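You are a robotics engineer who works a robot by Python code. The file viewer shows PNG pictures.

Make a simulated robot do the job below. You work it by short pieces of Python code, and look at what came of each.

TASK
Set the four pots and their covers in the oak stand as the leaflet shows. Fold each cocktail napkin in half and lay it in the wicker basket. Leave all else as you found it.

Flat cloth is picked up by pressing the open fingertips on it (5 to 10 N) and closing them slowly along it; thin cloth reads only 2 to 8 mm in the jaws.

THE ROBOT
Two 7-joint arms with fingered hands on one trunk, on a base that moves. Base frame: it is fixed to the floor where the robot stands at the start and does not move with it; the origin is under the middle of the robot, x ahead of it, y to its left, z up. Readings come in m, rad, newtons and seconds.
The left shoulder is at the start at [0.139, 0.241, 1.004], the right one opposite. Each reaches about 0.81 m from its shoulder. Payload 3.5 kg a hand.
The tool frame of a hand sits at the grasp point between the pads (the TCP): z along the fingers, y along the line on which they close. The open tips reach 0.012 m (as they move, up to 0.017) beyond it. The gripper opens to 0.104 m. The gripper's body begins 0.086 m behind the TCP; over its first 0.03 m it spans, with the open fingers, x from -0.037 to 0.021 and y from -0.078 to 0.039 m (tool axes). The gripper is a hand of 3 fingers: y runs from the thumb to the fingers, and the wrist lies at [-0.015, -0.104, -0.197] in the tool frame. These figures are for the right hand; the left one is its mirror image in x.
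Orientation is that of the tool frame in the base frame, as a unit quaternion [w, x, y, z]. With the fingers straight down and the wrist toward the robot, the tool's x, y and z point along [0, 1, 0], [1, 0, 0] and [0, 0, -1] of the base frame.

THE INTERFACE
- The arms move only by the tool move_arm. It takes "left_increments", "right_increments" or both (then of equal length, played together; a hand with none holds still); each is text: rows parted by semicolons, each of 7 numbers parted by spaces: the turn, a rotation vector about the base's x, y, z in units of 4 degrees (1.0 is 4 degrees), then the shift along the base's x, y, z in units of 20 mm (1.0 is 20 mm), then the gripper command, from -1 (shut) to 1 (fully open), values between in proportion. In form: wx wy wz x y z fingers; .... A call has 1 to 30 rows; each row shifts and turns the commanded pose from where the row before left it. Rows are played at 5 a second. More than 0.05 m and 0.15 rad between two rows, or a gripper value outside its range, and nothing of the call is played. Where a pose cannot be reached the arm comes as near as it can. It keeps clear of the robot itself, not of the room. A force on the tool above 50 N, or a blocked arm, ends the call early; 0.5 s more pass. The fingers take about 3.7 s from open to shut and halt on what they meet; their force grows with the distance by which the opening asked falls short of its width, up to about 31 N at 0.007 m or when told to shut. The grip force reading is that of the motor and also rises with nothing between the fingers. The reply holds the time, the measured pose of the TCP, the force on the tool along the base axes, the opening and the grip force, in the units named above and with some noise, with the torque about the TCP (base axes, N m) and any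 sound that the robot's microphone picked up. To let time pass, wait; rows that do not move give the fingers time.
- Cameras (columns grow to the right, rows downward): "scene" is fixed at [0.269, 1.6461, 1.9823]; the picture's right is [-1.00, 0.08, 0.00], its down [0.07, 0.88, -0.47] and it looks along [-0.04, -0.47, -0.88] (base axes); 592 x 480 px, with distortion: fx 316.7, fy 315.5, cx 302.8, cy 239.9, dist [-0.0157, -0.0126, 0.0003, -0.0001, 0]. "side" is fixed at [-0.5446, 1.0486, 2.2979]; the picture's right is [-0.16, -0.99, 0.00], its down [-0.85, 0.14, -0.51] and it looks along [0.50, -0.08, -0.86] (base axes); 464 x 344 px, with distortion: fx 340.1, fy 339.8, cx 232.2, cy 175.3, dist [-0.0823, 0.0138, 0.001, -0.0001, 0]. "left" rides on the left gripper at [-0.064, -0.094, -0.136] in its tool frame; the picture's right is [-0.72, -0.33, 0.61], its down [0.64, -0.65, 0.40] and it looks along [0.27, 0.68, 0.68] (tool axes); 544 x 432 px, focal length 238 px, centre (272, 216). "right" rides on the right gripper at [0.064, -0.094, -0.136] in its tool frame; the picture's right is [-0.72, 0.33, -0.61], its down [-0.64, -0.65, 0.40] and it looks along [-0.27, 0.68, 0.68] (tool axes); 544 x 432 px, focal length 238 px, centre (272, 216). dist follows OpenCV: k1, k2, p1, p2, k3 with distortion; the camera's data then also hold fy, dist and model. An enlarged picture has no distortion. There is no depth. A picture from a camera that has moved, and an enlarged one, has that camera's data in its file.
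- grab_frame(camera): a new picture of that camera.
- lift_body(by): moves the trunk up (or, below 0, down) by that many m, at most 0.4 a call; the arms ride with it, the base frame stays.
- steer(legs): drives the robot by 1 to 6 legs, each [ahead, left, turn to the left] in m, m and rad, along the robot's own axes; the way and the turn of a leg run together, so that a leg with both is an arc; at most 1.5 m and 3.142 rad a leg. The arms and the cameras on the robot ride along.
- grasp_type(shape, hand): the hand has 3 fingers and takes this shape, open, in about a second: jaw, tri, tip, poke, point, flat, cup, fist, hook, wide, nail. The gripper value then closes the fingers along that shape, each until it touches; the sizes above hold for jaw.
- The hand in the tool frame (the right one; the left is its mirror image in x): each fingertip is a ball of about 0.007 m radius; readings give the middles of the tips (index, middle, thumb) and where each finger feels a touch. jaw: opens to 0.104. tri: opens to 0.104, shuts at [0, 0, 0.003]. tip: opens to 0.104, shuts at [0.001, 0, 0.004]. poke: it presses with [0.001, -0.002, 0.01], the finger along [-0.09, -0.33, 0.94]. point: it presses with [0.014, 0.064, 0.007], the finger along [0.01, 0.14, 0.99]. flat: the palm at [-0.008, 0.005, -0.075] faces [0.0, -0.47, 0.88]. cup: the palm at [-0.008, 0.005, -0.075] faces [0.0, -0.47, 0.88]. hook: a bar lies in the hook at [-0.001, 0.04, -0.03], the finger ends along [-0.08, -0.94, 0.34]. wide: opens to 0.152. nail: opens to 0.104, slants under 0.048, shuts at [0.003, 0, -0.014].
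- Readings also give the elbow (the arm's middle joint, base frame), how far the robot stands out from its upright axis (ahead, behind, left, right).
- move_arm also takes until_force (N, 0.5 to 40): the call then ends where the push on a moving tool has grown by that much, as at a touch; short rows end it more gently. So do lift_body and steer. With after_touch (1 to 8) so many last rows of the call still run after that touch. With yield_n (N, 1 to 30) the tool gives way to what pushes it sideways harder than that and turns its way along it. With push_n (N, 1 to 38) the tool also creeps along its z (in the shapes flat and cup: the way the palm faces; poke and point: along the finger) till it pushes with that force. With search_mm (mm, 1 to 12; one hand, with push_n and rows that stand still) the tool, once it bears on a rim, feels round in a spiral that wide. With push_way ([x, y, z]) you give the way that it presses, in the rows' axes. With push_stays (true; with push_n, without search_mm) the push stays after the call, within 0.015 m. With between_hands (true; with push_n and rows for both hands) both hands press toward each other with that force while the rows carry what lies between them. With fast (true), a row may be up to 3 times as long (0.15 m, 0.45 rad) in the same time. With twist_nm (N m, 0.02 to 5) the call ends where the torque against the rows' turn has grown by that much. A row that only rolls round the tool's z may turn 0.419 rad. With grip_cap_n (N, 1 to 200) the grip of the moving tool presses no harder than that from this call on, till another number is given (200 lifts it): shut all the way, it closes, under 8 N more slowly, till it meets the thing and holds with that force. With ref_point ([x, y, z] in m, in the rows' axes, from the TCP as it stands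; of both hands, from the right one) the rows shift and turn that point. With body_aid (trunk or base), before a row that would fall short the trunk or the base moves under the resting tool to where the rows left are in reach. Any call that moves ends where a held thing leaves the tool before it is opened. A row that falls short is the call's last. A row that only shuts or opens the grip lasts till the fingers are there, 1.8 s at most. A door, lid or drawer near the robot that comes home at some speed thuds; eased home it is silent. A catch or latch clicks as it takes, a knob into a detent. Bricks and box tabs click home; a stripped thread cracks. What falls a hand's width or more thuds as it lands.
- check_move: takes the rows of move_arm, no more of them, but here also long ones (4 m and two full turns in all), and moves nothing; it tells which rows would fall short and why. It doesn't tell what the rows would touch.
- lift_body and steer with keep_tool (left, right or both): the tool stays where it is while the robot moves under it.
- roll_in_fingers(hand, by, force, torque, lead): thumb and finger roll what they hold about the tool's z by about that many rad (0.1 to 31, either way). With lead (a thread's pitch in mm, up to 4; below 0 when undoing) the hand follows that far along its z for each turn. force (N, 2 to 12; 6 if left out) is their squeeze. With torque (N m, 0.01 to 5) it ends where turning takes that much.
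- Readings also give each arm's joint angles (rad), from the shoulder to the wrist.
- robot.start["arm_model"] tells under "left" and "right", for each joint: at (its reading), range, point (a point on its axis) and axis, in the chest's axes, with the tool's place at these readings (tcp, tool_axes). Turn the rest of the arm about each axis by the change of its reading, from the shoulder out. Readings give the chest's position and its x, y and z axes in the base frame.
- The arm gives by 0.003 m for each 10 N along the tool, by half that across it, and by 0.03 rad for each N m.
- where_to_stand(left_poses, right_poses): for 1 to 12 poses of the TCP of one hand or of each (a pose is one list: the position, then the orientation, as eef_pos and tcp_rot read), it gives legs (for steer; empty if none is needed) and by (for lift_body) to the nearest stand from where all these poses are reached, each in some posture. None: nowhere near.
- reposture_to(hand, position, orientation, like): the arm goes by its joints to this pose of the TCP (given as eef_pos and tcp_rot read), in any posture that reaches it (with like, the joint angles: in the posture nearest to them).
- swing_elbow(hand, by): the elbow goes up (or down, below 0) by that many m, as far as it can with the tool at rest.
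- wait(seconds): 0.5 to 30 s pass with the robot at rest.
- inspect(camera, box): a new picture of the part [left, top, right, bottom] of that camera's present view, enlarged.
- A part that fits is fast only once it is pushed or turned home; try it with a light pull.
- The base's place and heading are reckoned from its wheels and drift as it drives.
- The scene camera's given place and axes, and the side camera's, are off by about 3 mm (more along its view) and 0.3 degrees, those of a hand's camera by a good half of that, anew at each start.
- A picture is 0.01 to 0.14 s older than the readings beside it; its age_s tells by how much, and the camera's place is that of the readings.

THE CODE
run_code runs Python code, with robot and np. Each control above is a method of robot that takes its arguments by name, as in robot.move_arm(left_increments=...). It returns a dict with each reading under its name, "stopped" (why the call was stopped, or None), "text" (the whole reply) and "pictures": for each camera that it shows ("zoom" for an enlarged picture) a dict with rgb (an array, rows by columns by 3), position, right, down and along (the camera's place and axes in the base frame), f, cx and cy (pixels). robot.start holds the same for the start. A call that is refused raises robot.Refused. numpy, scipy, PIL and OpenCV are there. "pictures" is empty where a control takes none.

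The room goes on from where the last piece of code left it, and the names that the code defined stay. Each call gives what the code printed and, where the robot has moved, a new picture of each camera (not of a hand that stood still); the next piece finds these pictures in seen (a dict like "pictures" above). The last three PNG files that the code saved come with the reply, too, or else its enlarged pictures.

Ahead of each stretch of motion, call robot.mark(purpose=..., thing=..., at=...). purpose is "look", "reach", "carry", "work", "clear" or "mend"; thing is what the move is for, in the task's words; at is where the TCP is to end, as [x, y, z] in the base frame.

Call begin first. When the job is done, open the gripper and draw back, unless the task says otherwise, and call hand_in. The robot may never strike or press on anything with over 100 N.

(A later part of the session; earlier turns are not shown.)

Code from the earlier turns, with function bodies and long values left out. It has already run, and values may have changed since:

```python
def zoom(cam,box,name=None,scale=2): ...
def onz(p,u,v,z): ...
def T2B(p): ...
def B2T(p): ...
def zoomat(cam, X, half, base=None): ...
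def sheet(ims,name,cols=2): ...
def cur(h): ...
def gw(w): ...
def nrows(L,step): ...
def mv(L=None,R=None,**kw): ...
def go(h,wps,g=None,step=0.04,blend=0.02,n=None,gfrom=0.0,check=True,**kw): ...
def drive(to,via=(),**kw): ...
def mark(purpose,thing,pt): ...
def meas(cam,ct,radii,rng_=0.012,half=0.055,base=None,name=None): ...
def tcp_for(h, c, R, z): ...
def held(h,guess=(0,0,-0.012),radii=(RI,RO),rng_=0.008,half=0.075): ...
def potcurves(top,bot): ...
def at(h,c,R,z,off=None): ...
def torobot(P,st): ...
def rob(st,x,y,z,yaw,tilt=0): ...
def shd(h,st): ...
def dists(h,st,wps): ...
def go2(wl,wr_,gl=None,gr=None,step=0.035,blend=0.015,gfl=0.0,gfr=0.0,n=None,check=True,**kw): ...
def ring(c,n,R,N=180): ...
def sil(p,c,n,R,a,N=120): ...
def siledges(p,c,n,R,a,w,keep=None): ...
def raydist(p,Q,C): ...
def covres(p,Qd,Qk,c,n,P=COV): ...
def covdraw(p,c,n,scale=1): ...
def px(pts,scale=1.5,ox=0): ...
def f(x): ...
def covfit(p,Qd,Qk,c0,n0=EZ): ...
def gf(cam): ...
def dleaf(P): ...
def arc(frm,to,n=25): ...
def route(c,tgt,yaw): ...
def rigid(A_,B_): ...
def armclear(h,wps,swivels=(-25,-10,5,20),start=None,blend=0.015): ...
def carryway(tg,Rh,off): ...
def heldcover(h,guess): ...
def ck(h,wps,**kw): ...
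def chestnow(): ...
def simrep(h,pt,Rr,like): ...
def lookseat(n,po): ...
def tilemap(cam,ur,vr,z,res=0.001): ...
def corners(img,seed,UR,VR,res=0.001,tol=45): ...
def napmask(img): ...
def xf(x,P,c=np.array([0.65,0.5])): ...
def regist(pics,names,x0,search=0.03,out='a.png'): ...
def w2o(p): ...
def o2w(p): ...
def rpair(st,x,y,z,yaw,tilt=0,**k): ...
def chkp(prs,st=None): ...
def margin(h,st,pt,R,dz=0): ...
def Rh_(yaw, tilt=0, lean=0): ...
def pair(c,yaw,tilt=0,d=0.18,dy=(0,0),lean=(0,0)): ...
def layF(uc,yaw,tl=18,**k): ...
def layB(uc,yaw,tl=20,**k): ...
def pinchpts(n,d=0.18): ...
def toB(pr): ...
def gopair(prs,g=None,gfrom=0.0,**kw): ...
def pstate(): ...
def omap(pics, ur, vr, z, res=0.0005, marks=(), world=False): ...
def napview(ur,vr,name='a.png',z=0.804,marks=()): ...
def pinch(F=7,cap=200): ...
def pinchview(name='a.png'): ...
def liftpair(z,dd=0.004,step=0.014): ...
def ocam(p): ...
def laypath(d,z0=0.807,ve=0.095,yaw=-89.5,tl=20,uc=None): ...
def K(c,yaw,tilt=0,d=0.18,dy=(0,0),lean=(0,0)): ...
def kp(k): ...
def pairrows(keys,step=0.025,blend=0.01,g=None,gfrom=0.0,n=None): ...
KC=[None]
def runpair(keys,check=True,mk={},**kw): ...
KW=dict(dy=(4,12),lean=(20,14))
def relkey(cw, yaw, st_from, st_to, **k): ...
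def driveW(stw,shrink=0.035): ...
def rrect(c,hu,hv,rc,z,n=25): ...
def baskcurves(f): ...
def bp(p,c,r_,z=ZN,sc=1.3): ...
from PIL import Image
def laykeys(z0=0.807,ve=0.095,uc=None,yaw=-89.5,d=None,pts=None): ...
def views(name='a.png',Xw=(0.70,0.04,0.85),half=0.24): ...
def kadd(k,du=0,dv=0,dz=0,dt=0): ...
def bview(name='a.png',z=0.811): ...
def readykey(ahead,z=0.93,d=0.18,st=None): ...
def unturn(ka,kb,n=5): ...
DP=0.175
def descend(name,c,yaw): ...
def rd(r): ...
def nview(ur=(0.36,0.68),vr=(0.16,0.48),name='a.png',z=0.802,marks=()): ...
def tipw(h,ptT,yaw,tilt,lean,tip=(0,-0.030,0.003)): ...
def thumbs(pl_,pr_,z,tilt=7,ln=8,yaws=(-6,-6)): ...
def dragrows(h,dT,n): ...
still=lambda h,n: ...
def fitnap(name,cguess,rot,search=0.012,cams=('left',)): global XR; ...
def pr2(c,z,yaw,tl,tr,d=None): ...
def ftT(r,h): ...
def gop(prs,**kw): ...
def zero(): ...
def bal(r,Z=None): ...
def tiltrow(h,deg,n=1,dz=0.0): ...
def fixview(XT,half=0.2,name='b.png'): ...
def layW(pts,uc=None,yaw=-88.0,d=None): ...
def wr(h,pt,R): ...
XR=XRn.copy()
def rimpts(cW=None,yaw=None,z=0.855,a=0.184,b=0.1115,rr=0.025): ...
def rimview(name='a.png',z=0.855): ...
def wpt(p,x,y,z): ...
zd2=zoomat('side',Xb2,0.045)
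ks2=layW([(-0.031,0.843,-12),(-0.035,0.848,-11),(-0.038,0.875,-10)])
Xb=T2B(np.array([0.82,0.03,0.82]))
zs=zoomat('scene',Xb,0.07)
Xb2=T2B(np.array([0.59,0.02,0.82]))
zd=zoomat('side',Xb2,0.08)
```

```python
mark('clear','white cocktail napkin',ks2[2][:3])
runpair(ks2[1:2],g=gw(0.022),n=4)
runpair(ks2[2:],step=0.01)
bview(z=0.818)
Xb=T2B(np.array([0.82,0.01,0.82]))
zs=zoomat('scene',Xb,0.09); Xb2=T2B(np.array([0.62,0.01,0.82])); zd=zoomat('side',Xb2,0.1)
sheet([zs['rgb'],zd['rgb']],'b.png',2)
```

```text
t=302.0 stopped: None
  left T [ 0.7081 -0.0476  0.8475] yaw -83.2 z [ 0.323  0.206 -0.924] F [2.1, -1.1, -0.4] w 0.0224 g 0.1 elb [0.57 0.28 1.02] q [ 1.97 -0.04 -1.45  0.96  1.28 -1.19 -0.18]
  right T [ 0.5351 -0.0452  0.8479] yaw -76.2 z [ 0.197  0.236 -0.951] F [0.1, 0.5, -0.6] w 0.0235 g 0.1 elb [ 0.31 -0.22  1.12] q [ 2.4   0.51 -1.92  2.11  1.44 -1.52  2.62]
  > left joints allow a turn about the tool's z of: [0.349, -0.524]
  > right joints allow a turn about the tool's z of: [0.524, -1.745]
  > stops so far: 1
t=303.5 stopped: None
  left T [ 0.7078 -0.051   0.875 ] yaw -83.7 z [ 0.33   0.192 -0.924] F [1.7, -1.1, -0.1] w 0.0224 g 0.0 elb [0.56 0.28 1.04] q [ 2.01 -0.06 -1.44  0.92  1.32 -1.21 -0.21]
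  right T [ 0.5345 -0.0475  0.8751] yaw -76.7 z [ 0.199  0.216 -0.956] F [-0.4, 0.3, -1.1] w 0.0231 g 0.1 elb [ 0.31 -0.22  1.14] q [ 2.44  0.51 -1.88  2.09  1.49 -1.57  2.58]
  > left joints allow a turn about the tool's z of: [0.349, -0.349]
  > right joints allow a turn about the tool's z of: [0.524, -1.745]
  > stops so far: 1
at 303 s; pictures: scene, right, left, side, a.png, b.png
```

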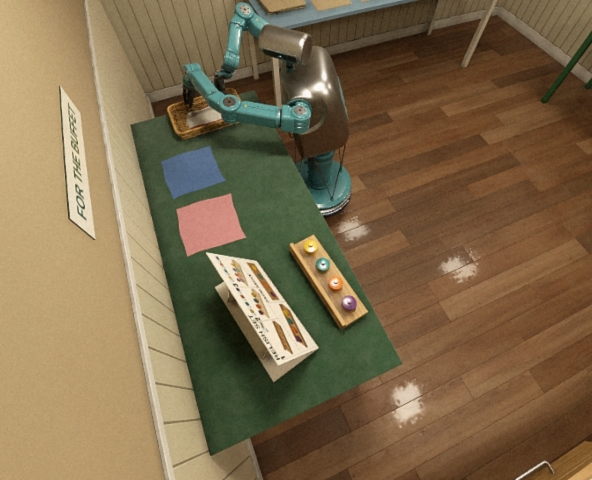

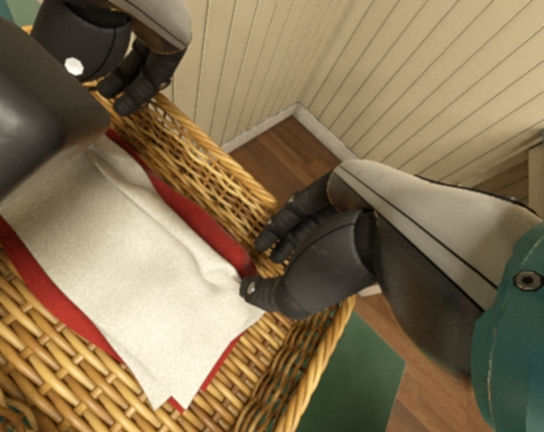

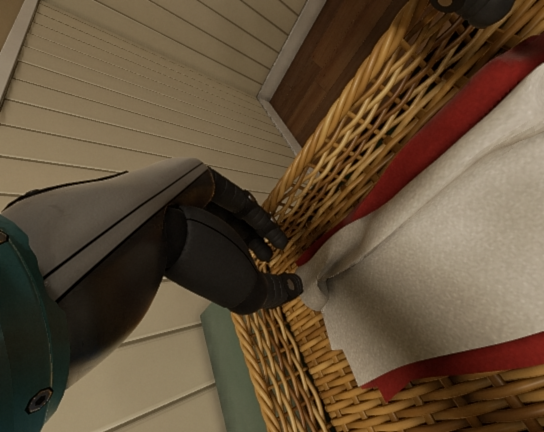

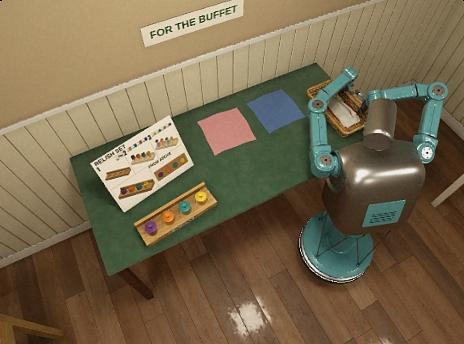

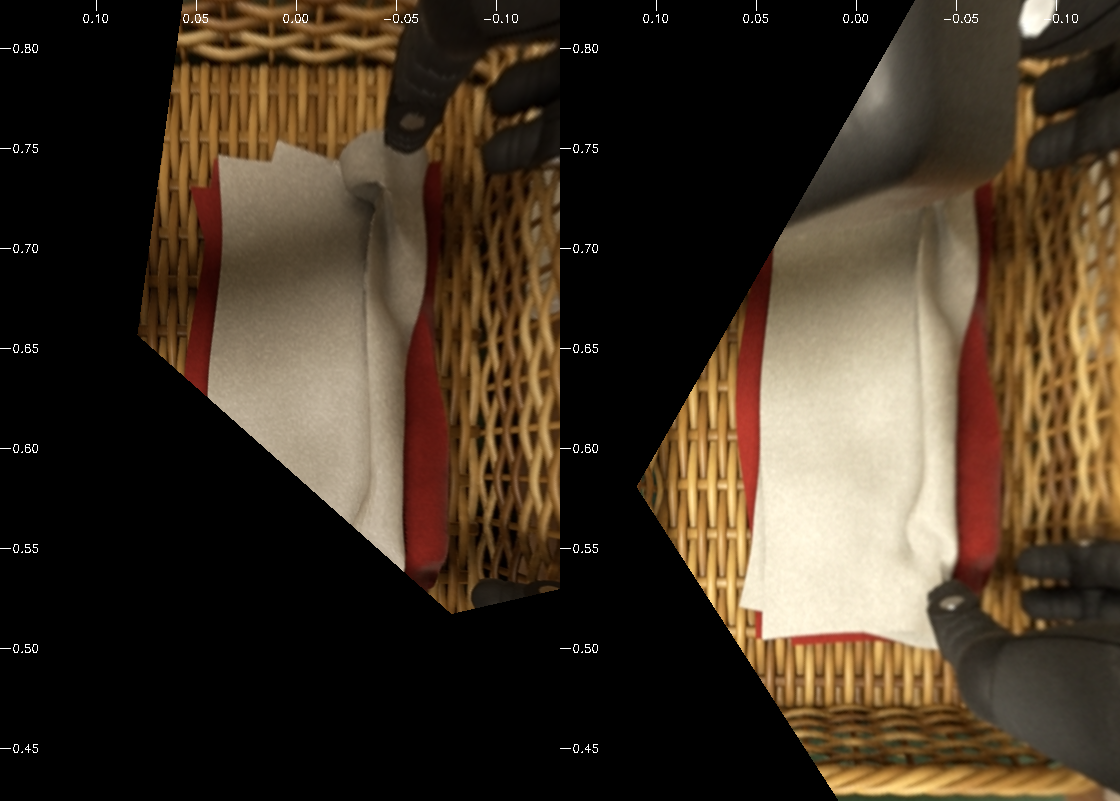

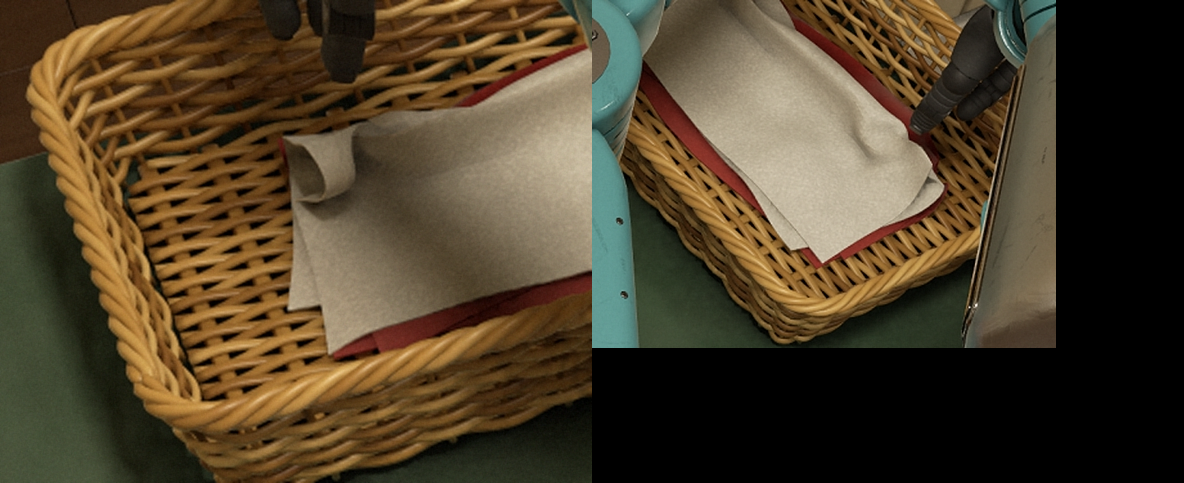

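```python
def fixmaps(name='a.png',z=0.818,half=0.17):
    Xb=T2B(np.array([0.70,0.0,0.82]))
    zs=zoomat('scene',Xb,half); zd=zoomat('side',Xb,half)
    ur=(0.52,0.88); vr=(-0.13,0.13)
    pl=gf('left'); pr=gf('right')
    ims=[omap([zs],ur,vr,z,res=0.0006),omap([zd],ur,vr,z,res=0.0006),omap([pl],ur,vr,z,res=0.0006,world=True),omap([pr],ur,vr,z,res=0.0006,world=True)]
    sheet(ims,name,4)
    return zs,zd
zs,zd=fixmaps()
print(B2T(zs['position']),B2T(zd['position']),o2w(B2T(gf('left')['position'])),o2w(B2T(gf('right')['position'])))
```

```text
[0.7851 1.4716 1.9823] [-0.1777  1.1682  2.2979] [0.668  0.0213 0.9932] [0.6213 0.0321 1.0355]
at 303 s; pictures: a.png
```

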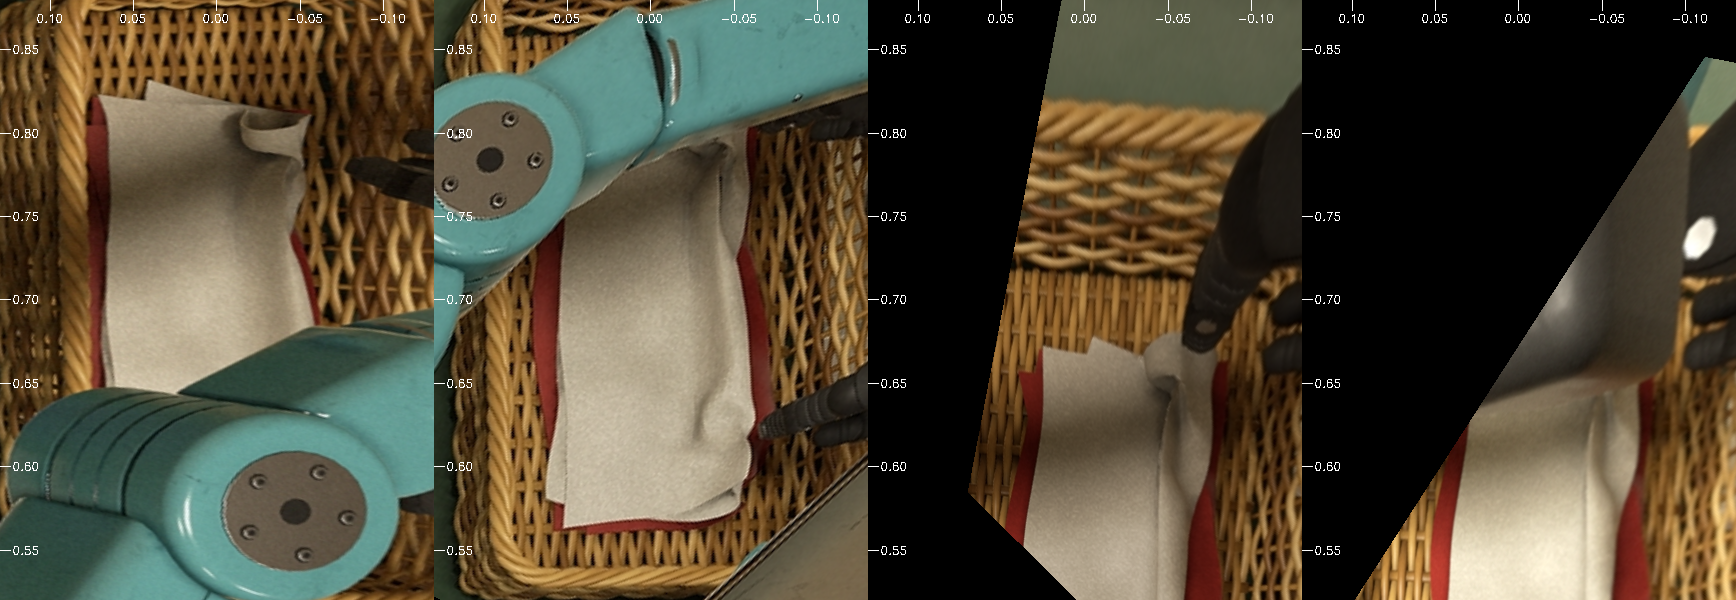

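```python
cc,yy,dd=pstate()
ka=K([cc[0],cc[1]+0.025,0.915],-88,-3,d=0.176,**KW)
kb=K([0.635,0.085,0.93],-18,0,d=0.19)
keys=unturn(ka,kb)
prs=[kp(k) for k in keys]
Rr=Rh_(-2,0,0)
prs[-1]=(prs[-1][0],(np.array([0.645,-0.008,0.915]),Rh_(-8,0,0)))
prs.append(((prs[-1][0][0]+np.array([0,0.01,0]),prs[-1][0][1]),(np.array([0.655,-0.008,0.86]),Rr)))
print(np.round(prs[-1][0][0],3))
print(chkp(prs+[(prs[-1][0],(np.array([0.655,-0.008,0.832]),Rr)),(prs[-1][0],(np.array([0.655,-0.06,0.836]),Rr))]))
```

```text
[0.664 0.185 0.93 ]
every row is in reach
at 303 s; pictures: scene, side
```

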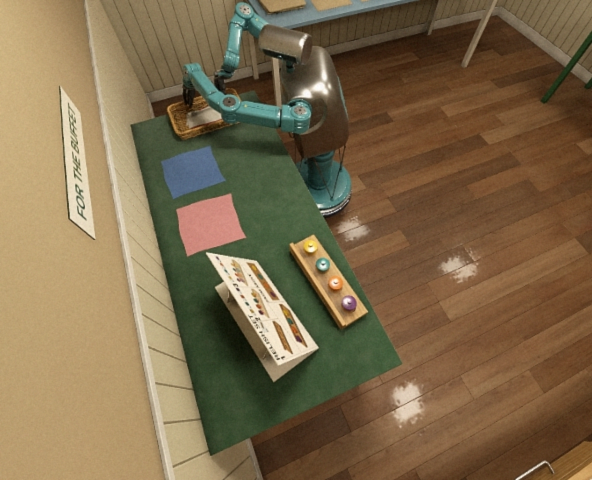

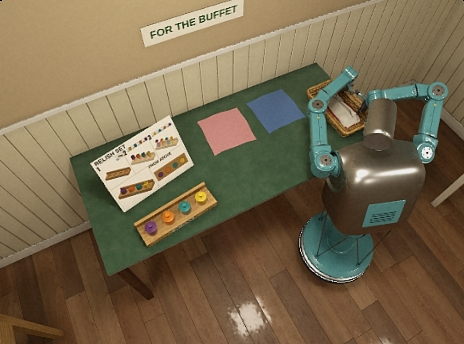

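```python
mark('reach','white cocktail napkin',[0.655,-0.008,0.832])
gop(prs,gl=gw(0.04),gr=1.0,gfl=0.25,gfr=0.25,step=0.022)
bview(z=0.822)
```

```text
t=308.7 stopped: None
  left T [0.6641 0.1855 0.9298] yaw -18.3 z [ 0.003  0.004 -1.   ] F [0.4, -0.6, 0.4] w 0.0384 g 0.0 elb [0.59 0.5  1.05] q [ 2.09  0.7  -1.34  2.03  1.21 -1.69  1.32]
  right T [ 0.6558 -0.0082  0.8594] yaw -1.6 z [-0.002 -0.004 -1.   ] F [-0.7, 0.1, -0.6] w 0.0962 g 0.1 elb [ 0.34 -0.2   1.09] q [ 2.26  0.41 -1.85  1.68  1.32 -1.03  1.06]
  > left joints allow a turn about the tool's z of: [3.142, -2.269]
  > right joints allow a turn about the tool's z of: [1.92, -1.745]
  > stops so far: 1
at 309 s; pictures: scene, right, left, side, a.png
```

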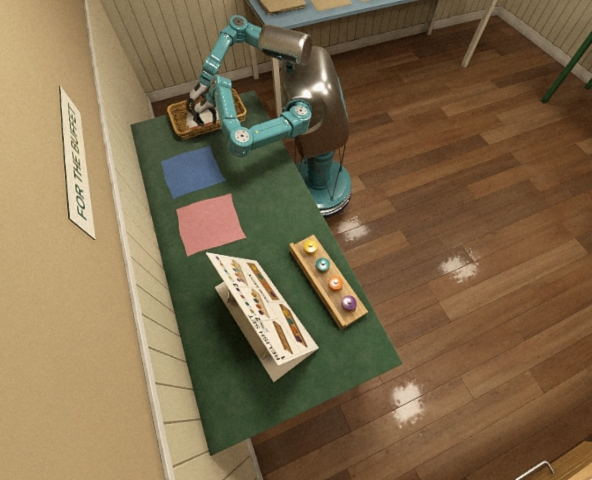

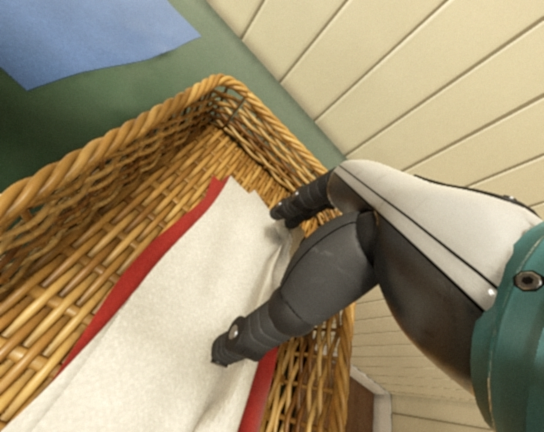

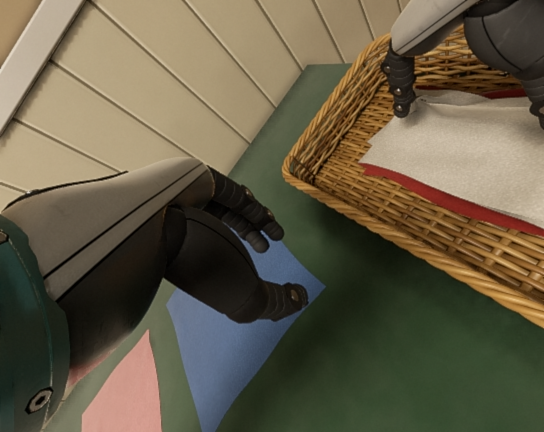

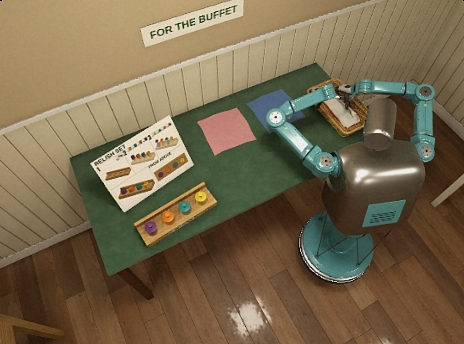

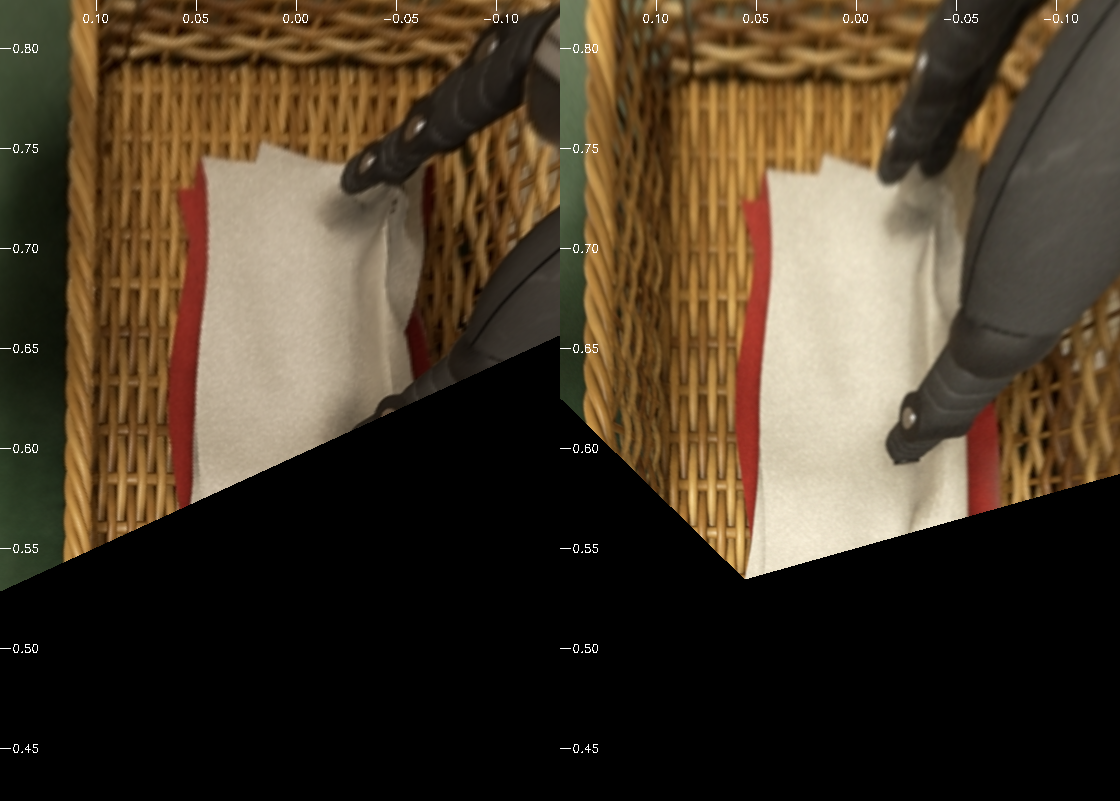

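```python
mark('work','white cocktail napkin',[0.657,-0.056,0.836])
wps=[(T2B(np.array(p_)),Rr) for p_ in [(0.657,0.002,0.845),(0.657,0.0,0.832),(0.657,-0.03,0.832),(0.656,-0.056,0.836)]]
go('right',wps,step=0.009,blend=0.004)
bview(z=0.822)
fixview([0.64,-0.01,0.82],0.17)
```

```text
t=311.7 stopped: None
  right T [ 0.6553 -0.0557  0.8364] yaw -2.2 z [ 0.003  0.007 -1.   ] F [0.0, 0.2, -0.6] w 0.0962 g 0.1 elb [ 0.33 -0.23  1.08] q [ 2.22  0.52 -1.88  1.69  1.29 -0.96  0.98]
  > right joints allow a turn about the tool's z of: [2.094, -1.745]
  > stops so far: 1
at 312 s; pictures: scene, right, side, a.png, b.png
```

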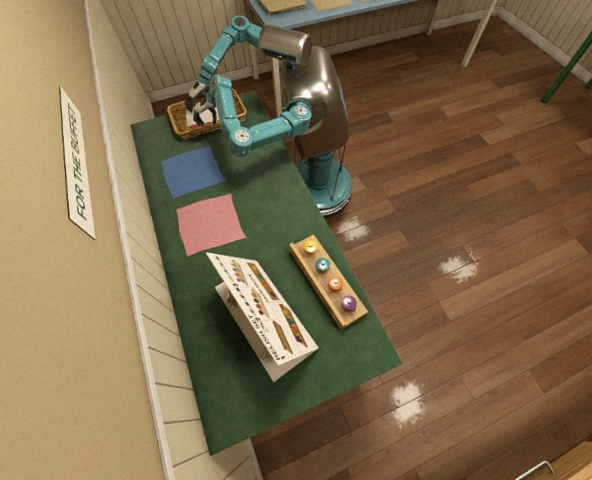

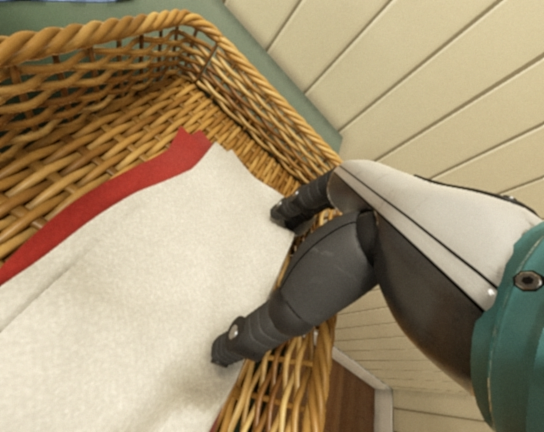

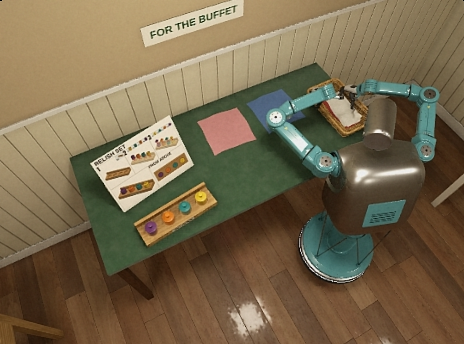

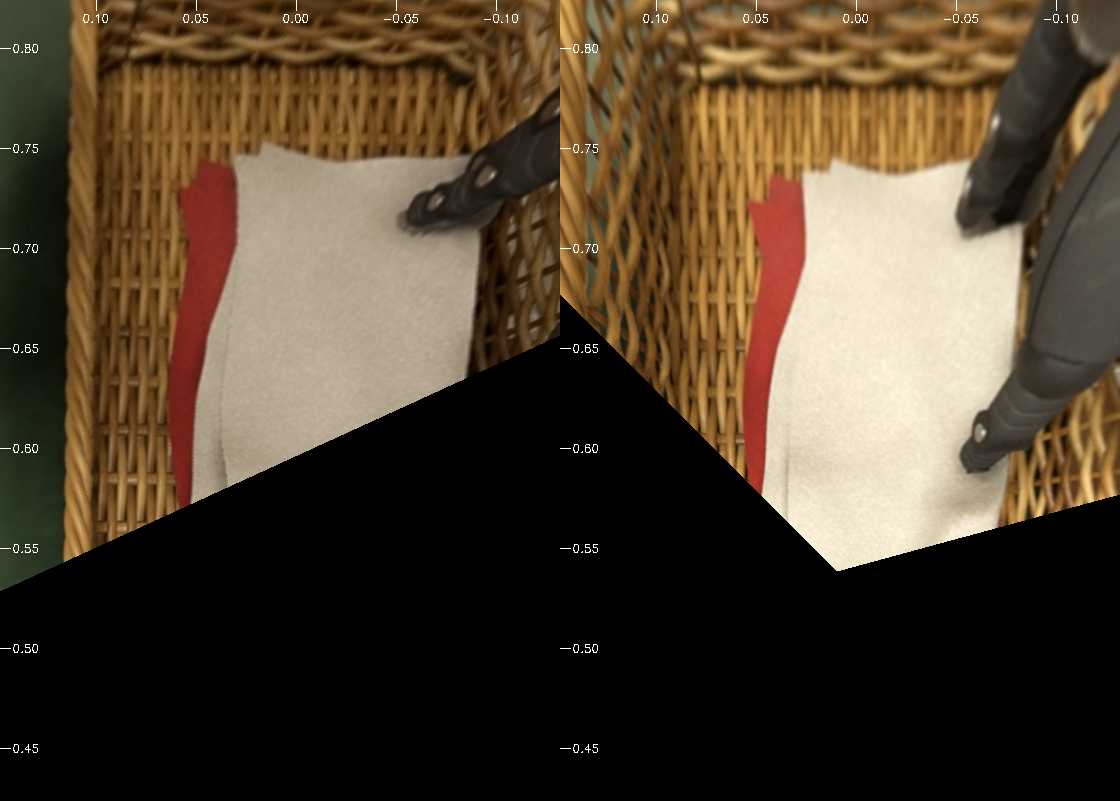

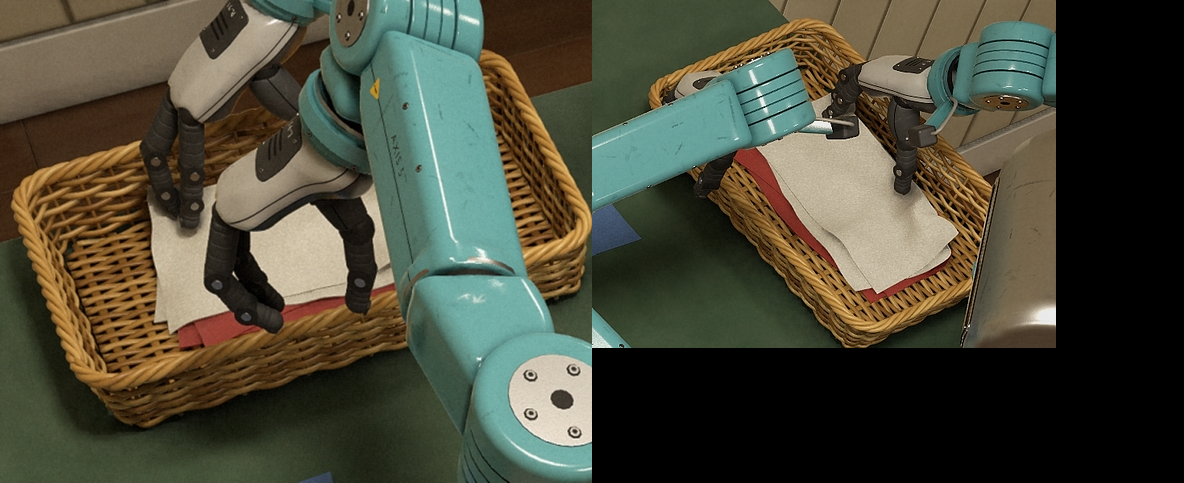

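```python
mark('reach','blue cocktail napkin',w2o([0.881,0.337,0.8135]))
kb=readykey(0.703,0.93,DP); kb[4]=0.0
pL0=(B2T(cur('left')[0]),cur('left')[1])
prs=[(pL0,(np.array([0.656,-0.057,0.87]),Rr)),((pL0[0]+np.array([0.03,-0.03,0]),pL0[1]),(np.array([0.67,-0.065,0.915]),Rh_(-10,0,0))),kp(kb)]
gop(prs,gr=gw(0.04),gfr=0.2,step=0.018)
KC[0]=kb.copy()
bview(z=0.82)
```

```text
t=315.3 stopped: None
  left T [0.7693 0.0804 0.9295] yaw -21.6 z [ 0.001 -0.002 -1.   ] F [-0.2, -0.1, 0.2] w 0.0384 g 0.1 elb [0.6  0.39 1.05] q [ 2.07  0.34 -1.39  1.32  1.12 -1.46  0.96]
  right T [ 0.7051 -0.0825  0.9296] yaw -21.6 z [ 0.001 -0.006 -1.   ] F [-0.6, -0.1, -0.4] w 0.0384 g 0.1 elb [ 0.35 -0.18  1.12] q [ 2.34  0.33 -1.83  1.32  1.44 -1.2   1.04]
  > left joints allow a turn about the tool's z of: [1.396, -1.222]
  > right joints allow a turn about the tool's z of: [1.047, -1.396]
  > stops so far: 1
at 315 s; pictures: scene, right, left, side, a.png
```

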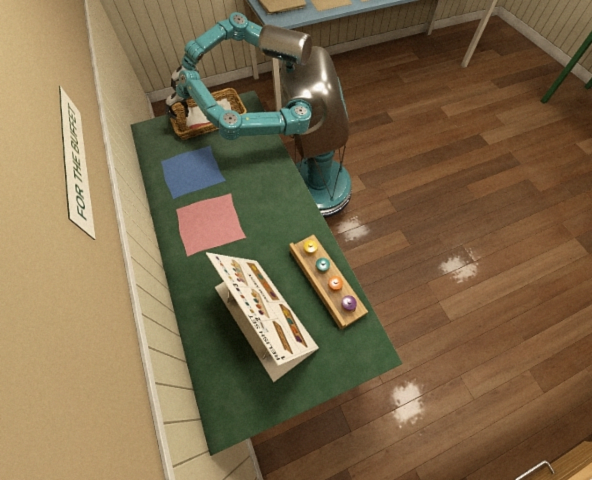

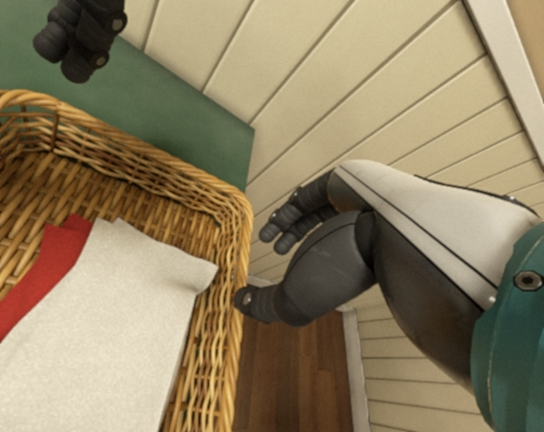

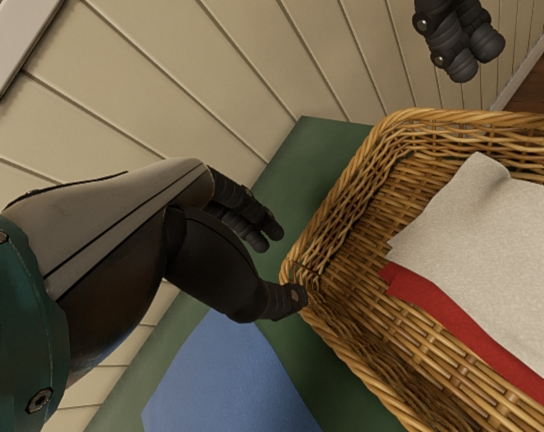

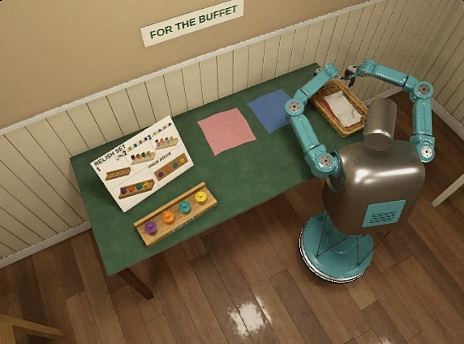

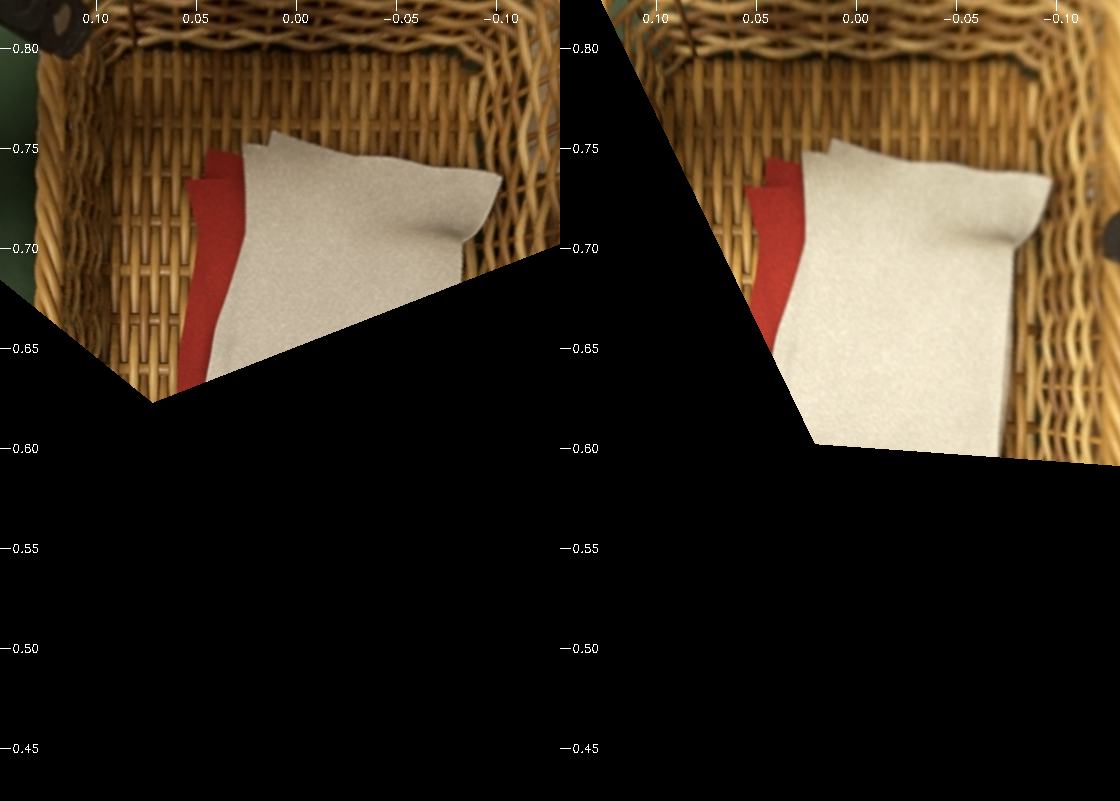

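```python
driveW((0.175,0.337,0.0))
pl=gf('left'); pr=gf('right')
XRn=regist([pl,pr],['blue','pink'],XR,0.03,'a.png'); print(XRn, XR)
XRl=regist([pl],['blue','pink'],XRn,0.008,'b.png'); print(XRl)
XR=XRl.copy(); cl,yl=pinchpts('blue',DP); print(cl,yl)
mk=[kp(K([cl[0],cl[1],0.81],yl,0,d=DP))[i][0][:2] for i in (0,1)]
nview(ur=(cl[0]-0.16,cl[0]+0.16),vr=(cl[1]-0.16,cl[1]+0.16),name='c.png',marks=mk)
```

```text
t=317.1 stopped: None
  left T [0.8233 0.3941 0.9302] yaw -3.5 z [ 0.001 -0.002 -1.   ] F [-0.1, -0.1, 0.2] w 0.0384 g 0.0 elb [0.57 0.64 1.05] q [ 2.07  0.34 -1.39  1.32  1.12 -1.46  0.97]
  right T [0.8126 0.2192 0.9299] yaw -3.4 z [ 0.003 -0.005 -1.   ] F [-0.5, 0.2, -0.6] w 0.0388 g 0.0 elb [0.51 0.02 1.12] q [ 2.34  0.33 -1.83  1.32  1.44 -1.2   1.04]
  > stops so far: 1
stance [ 0.1185  0.3509 -3.6409] [-0.0009, 0.3704, 0.264] [0.1143, 0.4021, 1.0089] [0.77, 0.24, 0.38, 0.38]
world stance by old registration [0.1767 0.3354 0.    ] -0.6177588432236578
reg [-0.0547 -0.008 ] rot -1.73 n 162 med res 0.0005
[-0.0547 -0.008  -0.0302] [-0.0501 -0.0097 -0.0528]
reg [-0.0505 -0.0071] rot -2.03 n 96 med res 0.0004
[-0.0505 -0.0071 -0.0355]
[0.823  0.3202 0.802 ] -0.6201253204809363
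at 317 s; pictures: scene, right, left, side, a.png, b.png, c.png
```

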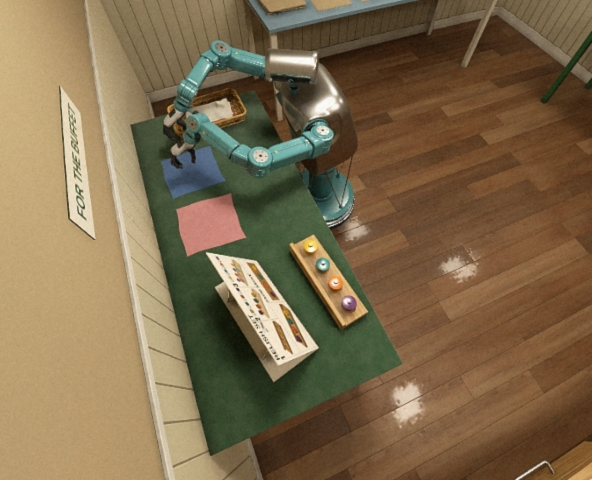

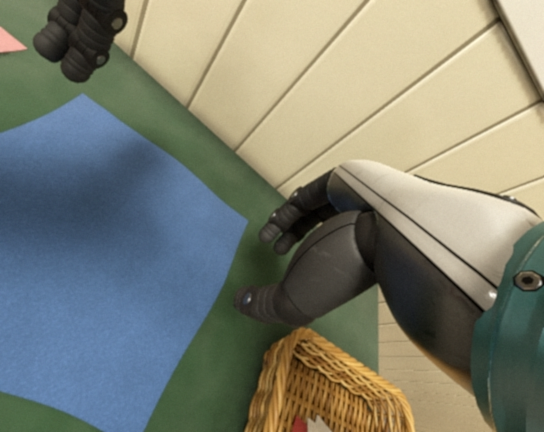

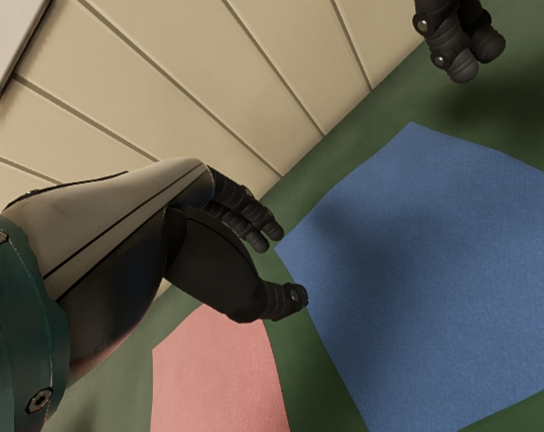

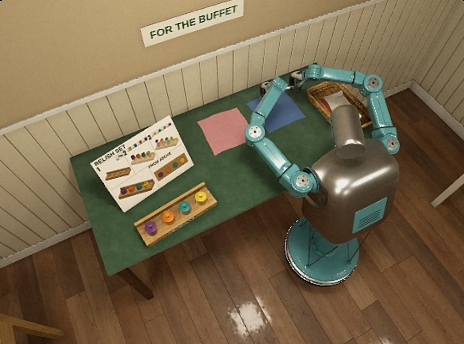

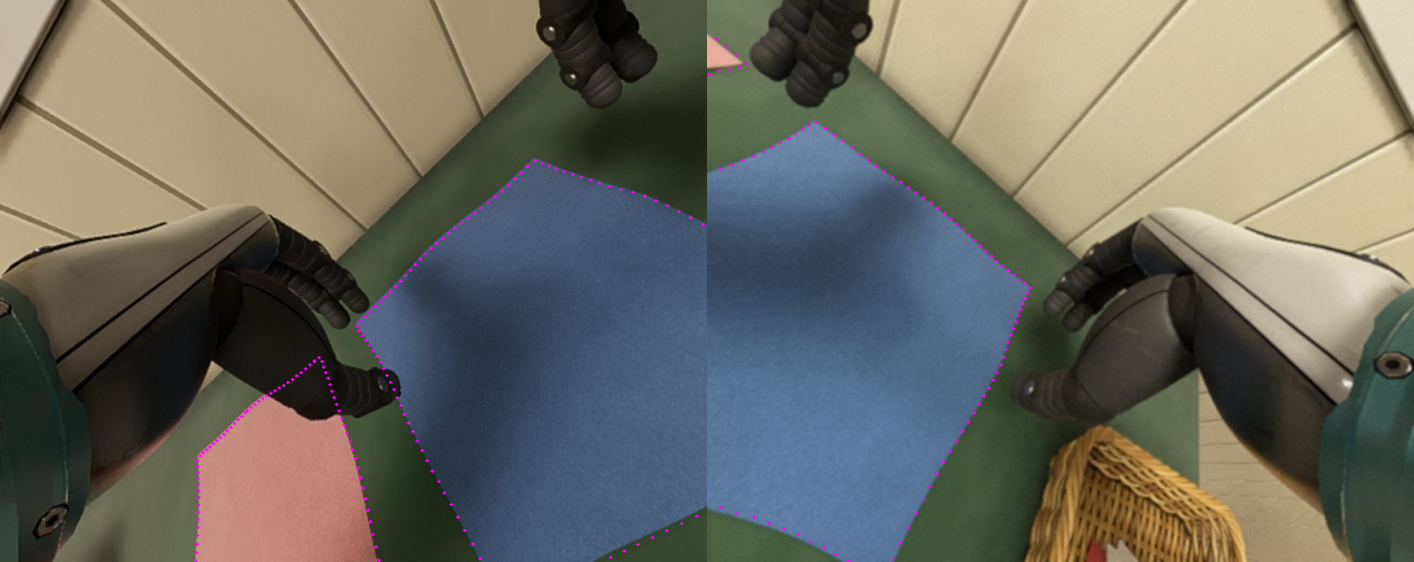

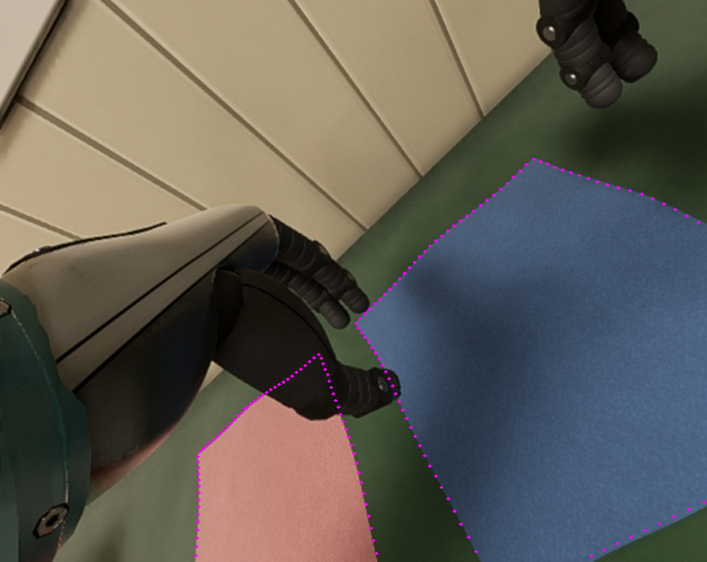

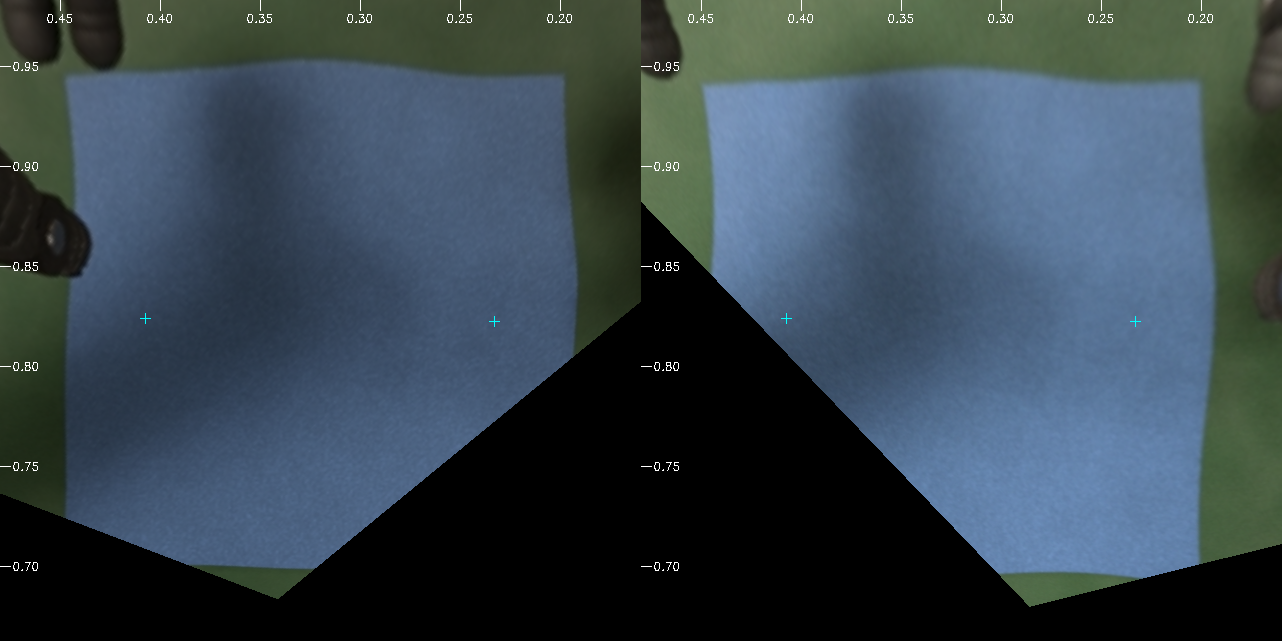

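```python
mark('reach','blue cocktail napkin',[cl[0],cl[1],0.8135])
gopair([pr2(cl,0.86,yl,0,0),pr2(cl,0.83,yl,0,0),pr2(cl,0.8148,yl,0,0)],step=0.016)
Z0=robot.wait(seconds=0.5); rd(Z0)
mark('work','blue cocktail napkin',[cl[0],cl[1],0.812])
r=mv(L=still('left',4),R=still('right',4),push_n=8)
b=bal(r)
```

```text
t=319.4 stopped: None
  left T [0.8238 0.4083 0.8152] yaw -0.8 z [ 0.001 -0.002 -1.   ] F [0.2, -0.3, 0.7] w 0.0384 g 0.0 elb [0.57 0.66 0.99] q [ 1.87  0.41 -1.47  1.44  0.94 -1.34  1.12]
  right T [0.822  0.2335 0.815 ] yaw -0.6 z [ 0.002 -0.006 -1.   ] F [0.2, 0.2, 0.1] w 0.0388 g 0.1 elb [0.53 0.02 1.06] q [ 2.15  0.3  -1.92  1.34  1.26 -1.02  1.15]
  > left joints allow a turn about the tool's z of: [1.571, -1.222]
  > right joints allow a turn about the tool's z of: [1.222, -1.396]
  > stops so far: 1
left wrist_force=[0.2, -0.4, 0.9] mean force=[0.25, -0.33, 0.99] ft_torque=[0.03, 0.1, 0.01] gripper_width=0.0384 grasp_force=0.0 fingertips=[[-0.0052, 0.0271, 0.0046], [0.0107, 0.027, 0.0042], [0.0, -0.0277, 0.0031]]
right wrist_force=[0.2, 0.0, 0.0] mean force=[0.06, 0.09, -0.04] ft_torque=[0.0, 0.01, 0.01] gripper_width=0.0388 grasp_force=0.2 fingertips=[[0.0064, 0.0275, 0.0043], [-0.0114, 0.0264, 0.0041], [-0.0002, -0.0272, 0.0036]]
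t=320.9 stopped: None
  left T [0.8238 0.4078 0.812 ] yaw -0.8 z [ 0.007 -0.003 -1.   ] F [0.7, 0.8, 7.5] w 0.0388 g 0.0 elb [0.57 0.66 0.99] q [ 1.86  0.41 -1.47  1.44  0.93 -1.34  1.13]
  right T [0.8224 0.233  0.8126] yaw -0.7 z [ 0.005 -0.004 -1.   ] F [-0.2, -0.7, 8.9] w 0.0401 g 0.1 elb [0.53 0.02 1.06] q [ 2.14  0.3  -1.92  1.34  1.25 -1.01  1.15]
  > left_touch: [-, -, [-0.0033, -0.0304, 0.0124]]
  > right_touch: [-, -, [0.0027, -0.031, 0.0128]]
  > left joints allow a turn about the tool's z of: [1.571, -1.222]
  > right joints allow a turn about the tool's z of: [1.222, -1.396]
  > stops so far: 1
left F tool [ 1.   0.9 -6.6] cp x -0.0088 y 0.0058 touch [None, None, [-0.0033, -0.0304, 0.0124]] tips [[-0.0052, 0.0271, 0.0046], [0.0107, 0.027, 0.0042], [0.0, -0.0277, 0.0031]] w 0.0388 g 0.0
right F tool [-0.6 -0.6 -8.9] cp x -0.0008 y -0.0057 touch [None, None, [0.0027, -0.031, 0.0128]] tips [[0.0064, 0.0275, 0.0043], [-0.0114, 0.0264, 0.0041], [0.0005, -0.0274, 0.0026]] w 0.0401 g 0.1
at 321 s; pictures: scene, right, left, side
```

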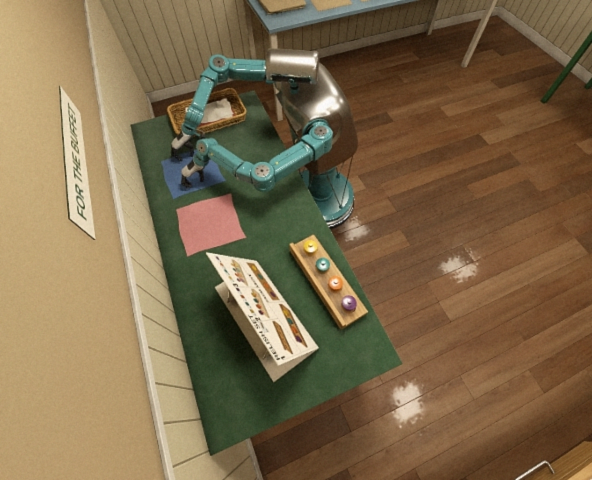

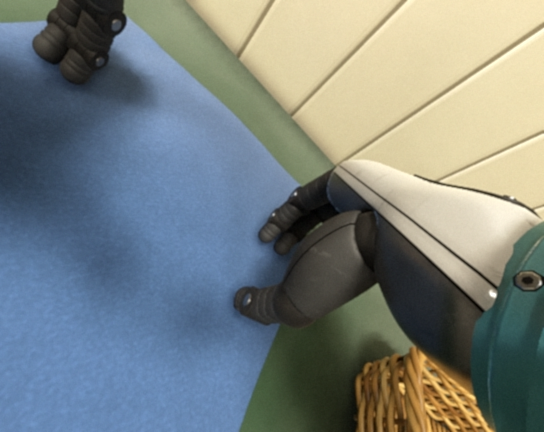

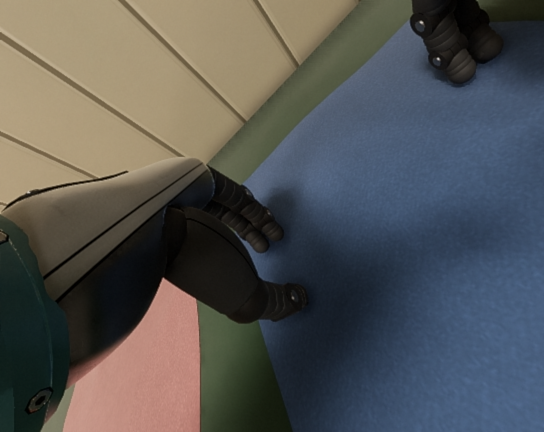

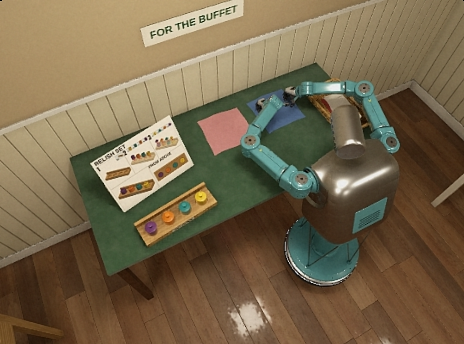

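```python
g=gw(0.034)
r=mv(L=tiltrow('left',-0.1,1)+[(0,0,0,0,0,0,g)]*2,R=tiltrow('right',-0.25,1)+[(0,0,0,0,0,0,g)]*2,push_n=8)
b=bal(r)
pinchview()
```

```text
t=322.3 stopped: stopped in row 3 (left hand): the held thing left the tool; the commanded pose is now the measured one
  left T [0.8233 0.4073 0.8123] yaw -0.8 z [ 0.01  -0.003 -1.   ] F [-1.3, -0.6, 5.9] w 0.0289 g 0.1 elb [0.57 0.66 0.99] q [ 1.86  0.41 -1.47  1.44  0.93 -1.34  1.13]
  right T [0.8222 0.2332 0.8129] yaw -0.7 z [ 0.006 -0.001 -1.   ] F [-2.5, -1.0, 4.4] w 0.0296 g 0.1 elb [0.53 0.02 1.06] q [ 2.14  0.3  -1.92  1.34  1.25 -1.01  1.15]
  > left_touch: [-, -, [-0.0043, -0.0264, 0.0116]]
  > left joints allow a turn about the tool's z of: [1.571, -1.222]
  > right joints allow a turn about the tool's z of: [1.222, -1.396]
  > stops so far: 1
  > stopped in row 3 (left hand): the held thing left the tool; the commanded pose is now the measured one
left F tool [ 0.3 -1.4 -5. ] cp x 0.0066 y 0.0327 touch [None, None, [-0.0043, -0.0264, 0.0116]] tips [[-0.0063, 0.0248, 0.0036], [0.011, 0.0243, 0.0045], [0.0004, -0.0214, 0.0024]] w 0.0289 g 0.1
right F tool [-0.1 -2.9 -4.4] cp x -0.0010 y 0.0472 touch None tips [[0.0057, 0.0241, 0.0044], [-0.0114, 0.0241, 0.0046], [-0.0002, -0.0242, 0.0032]] w 0.0296 g 0.1
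at 323 s; pictures: scene, right, side, a.png
```

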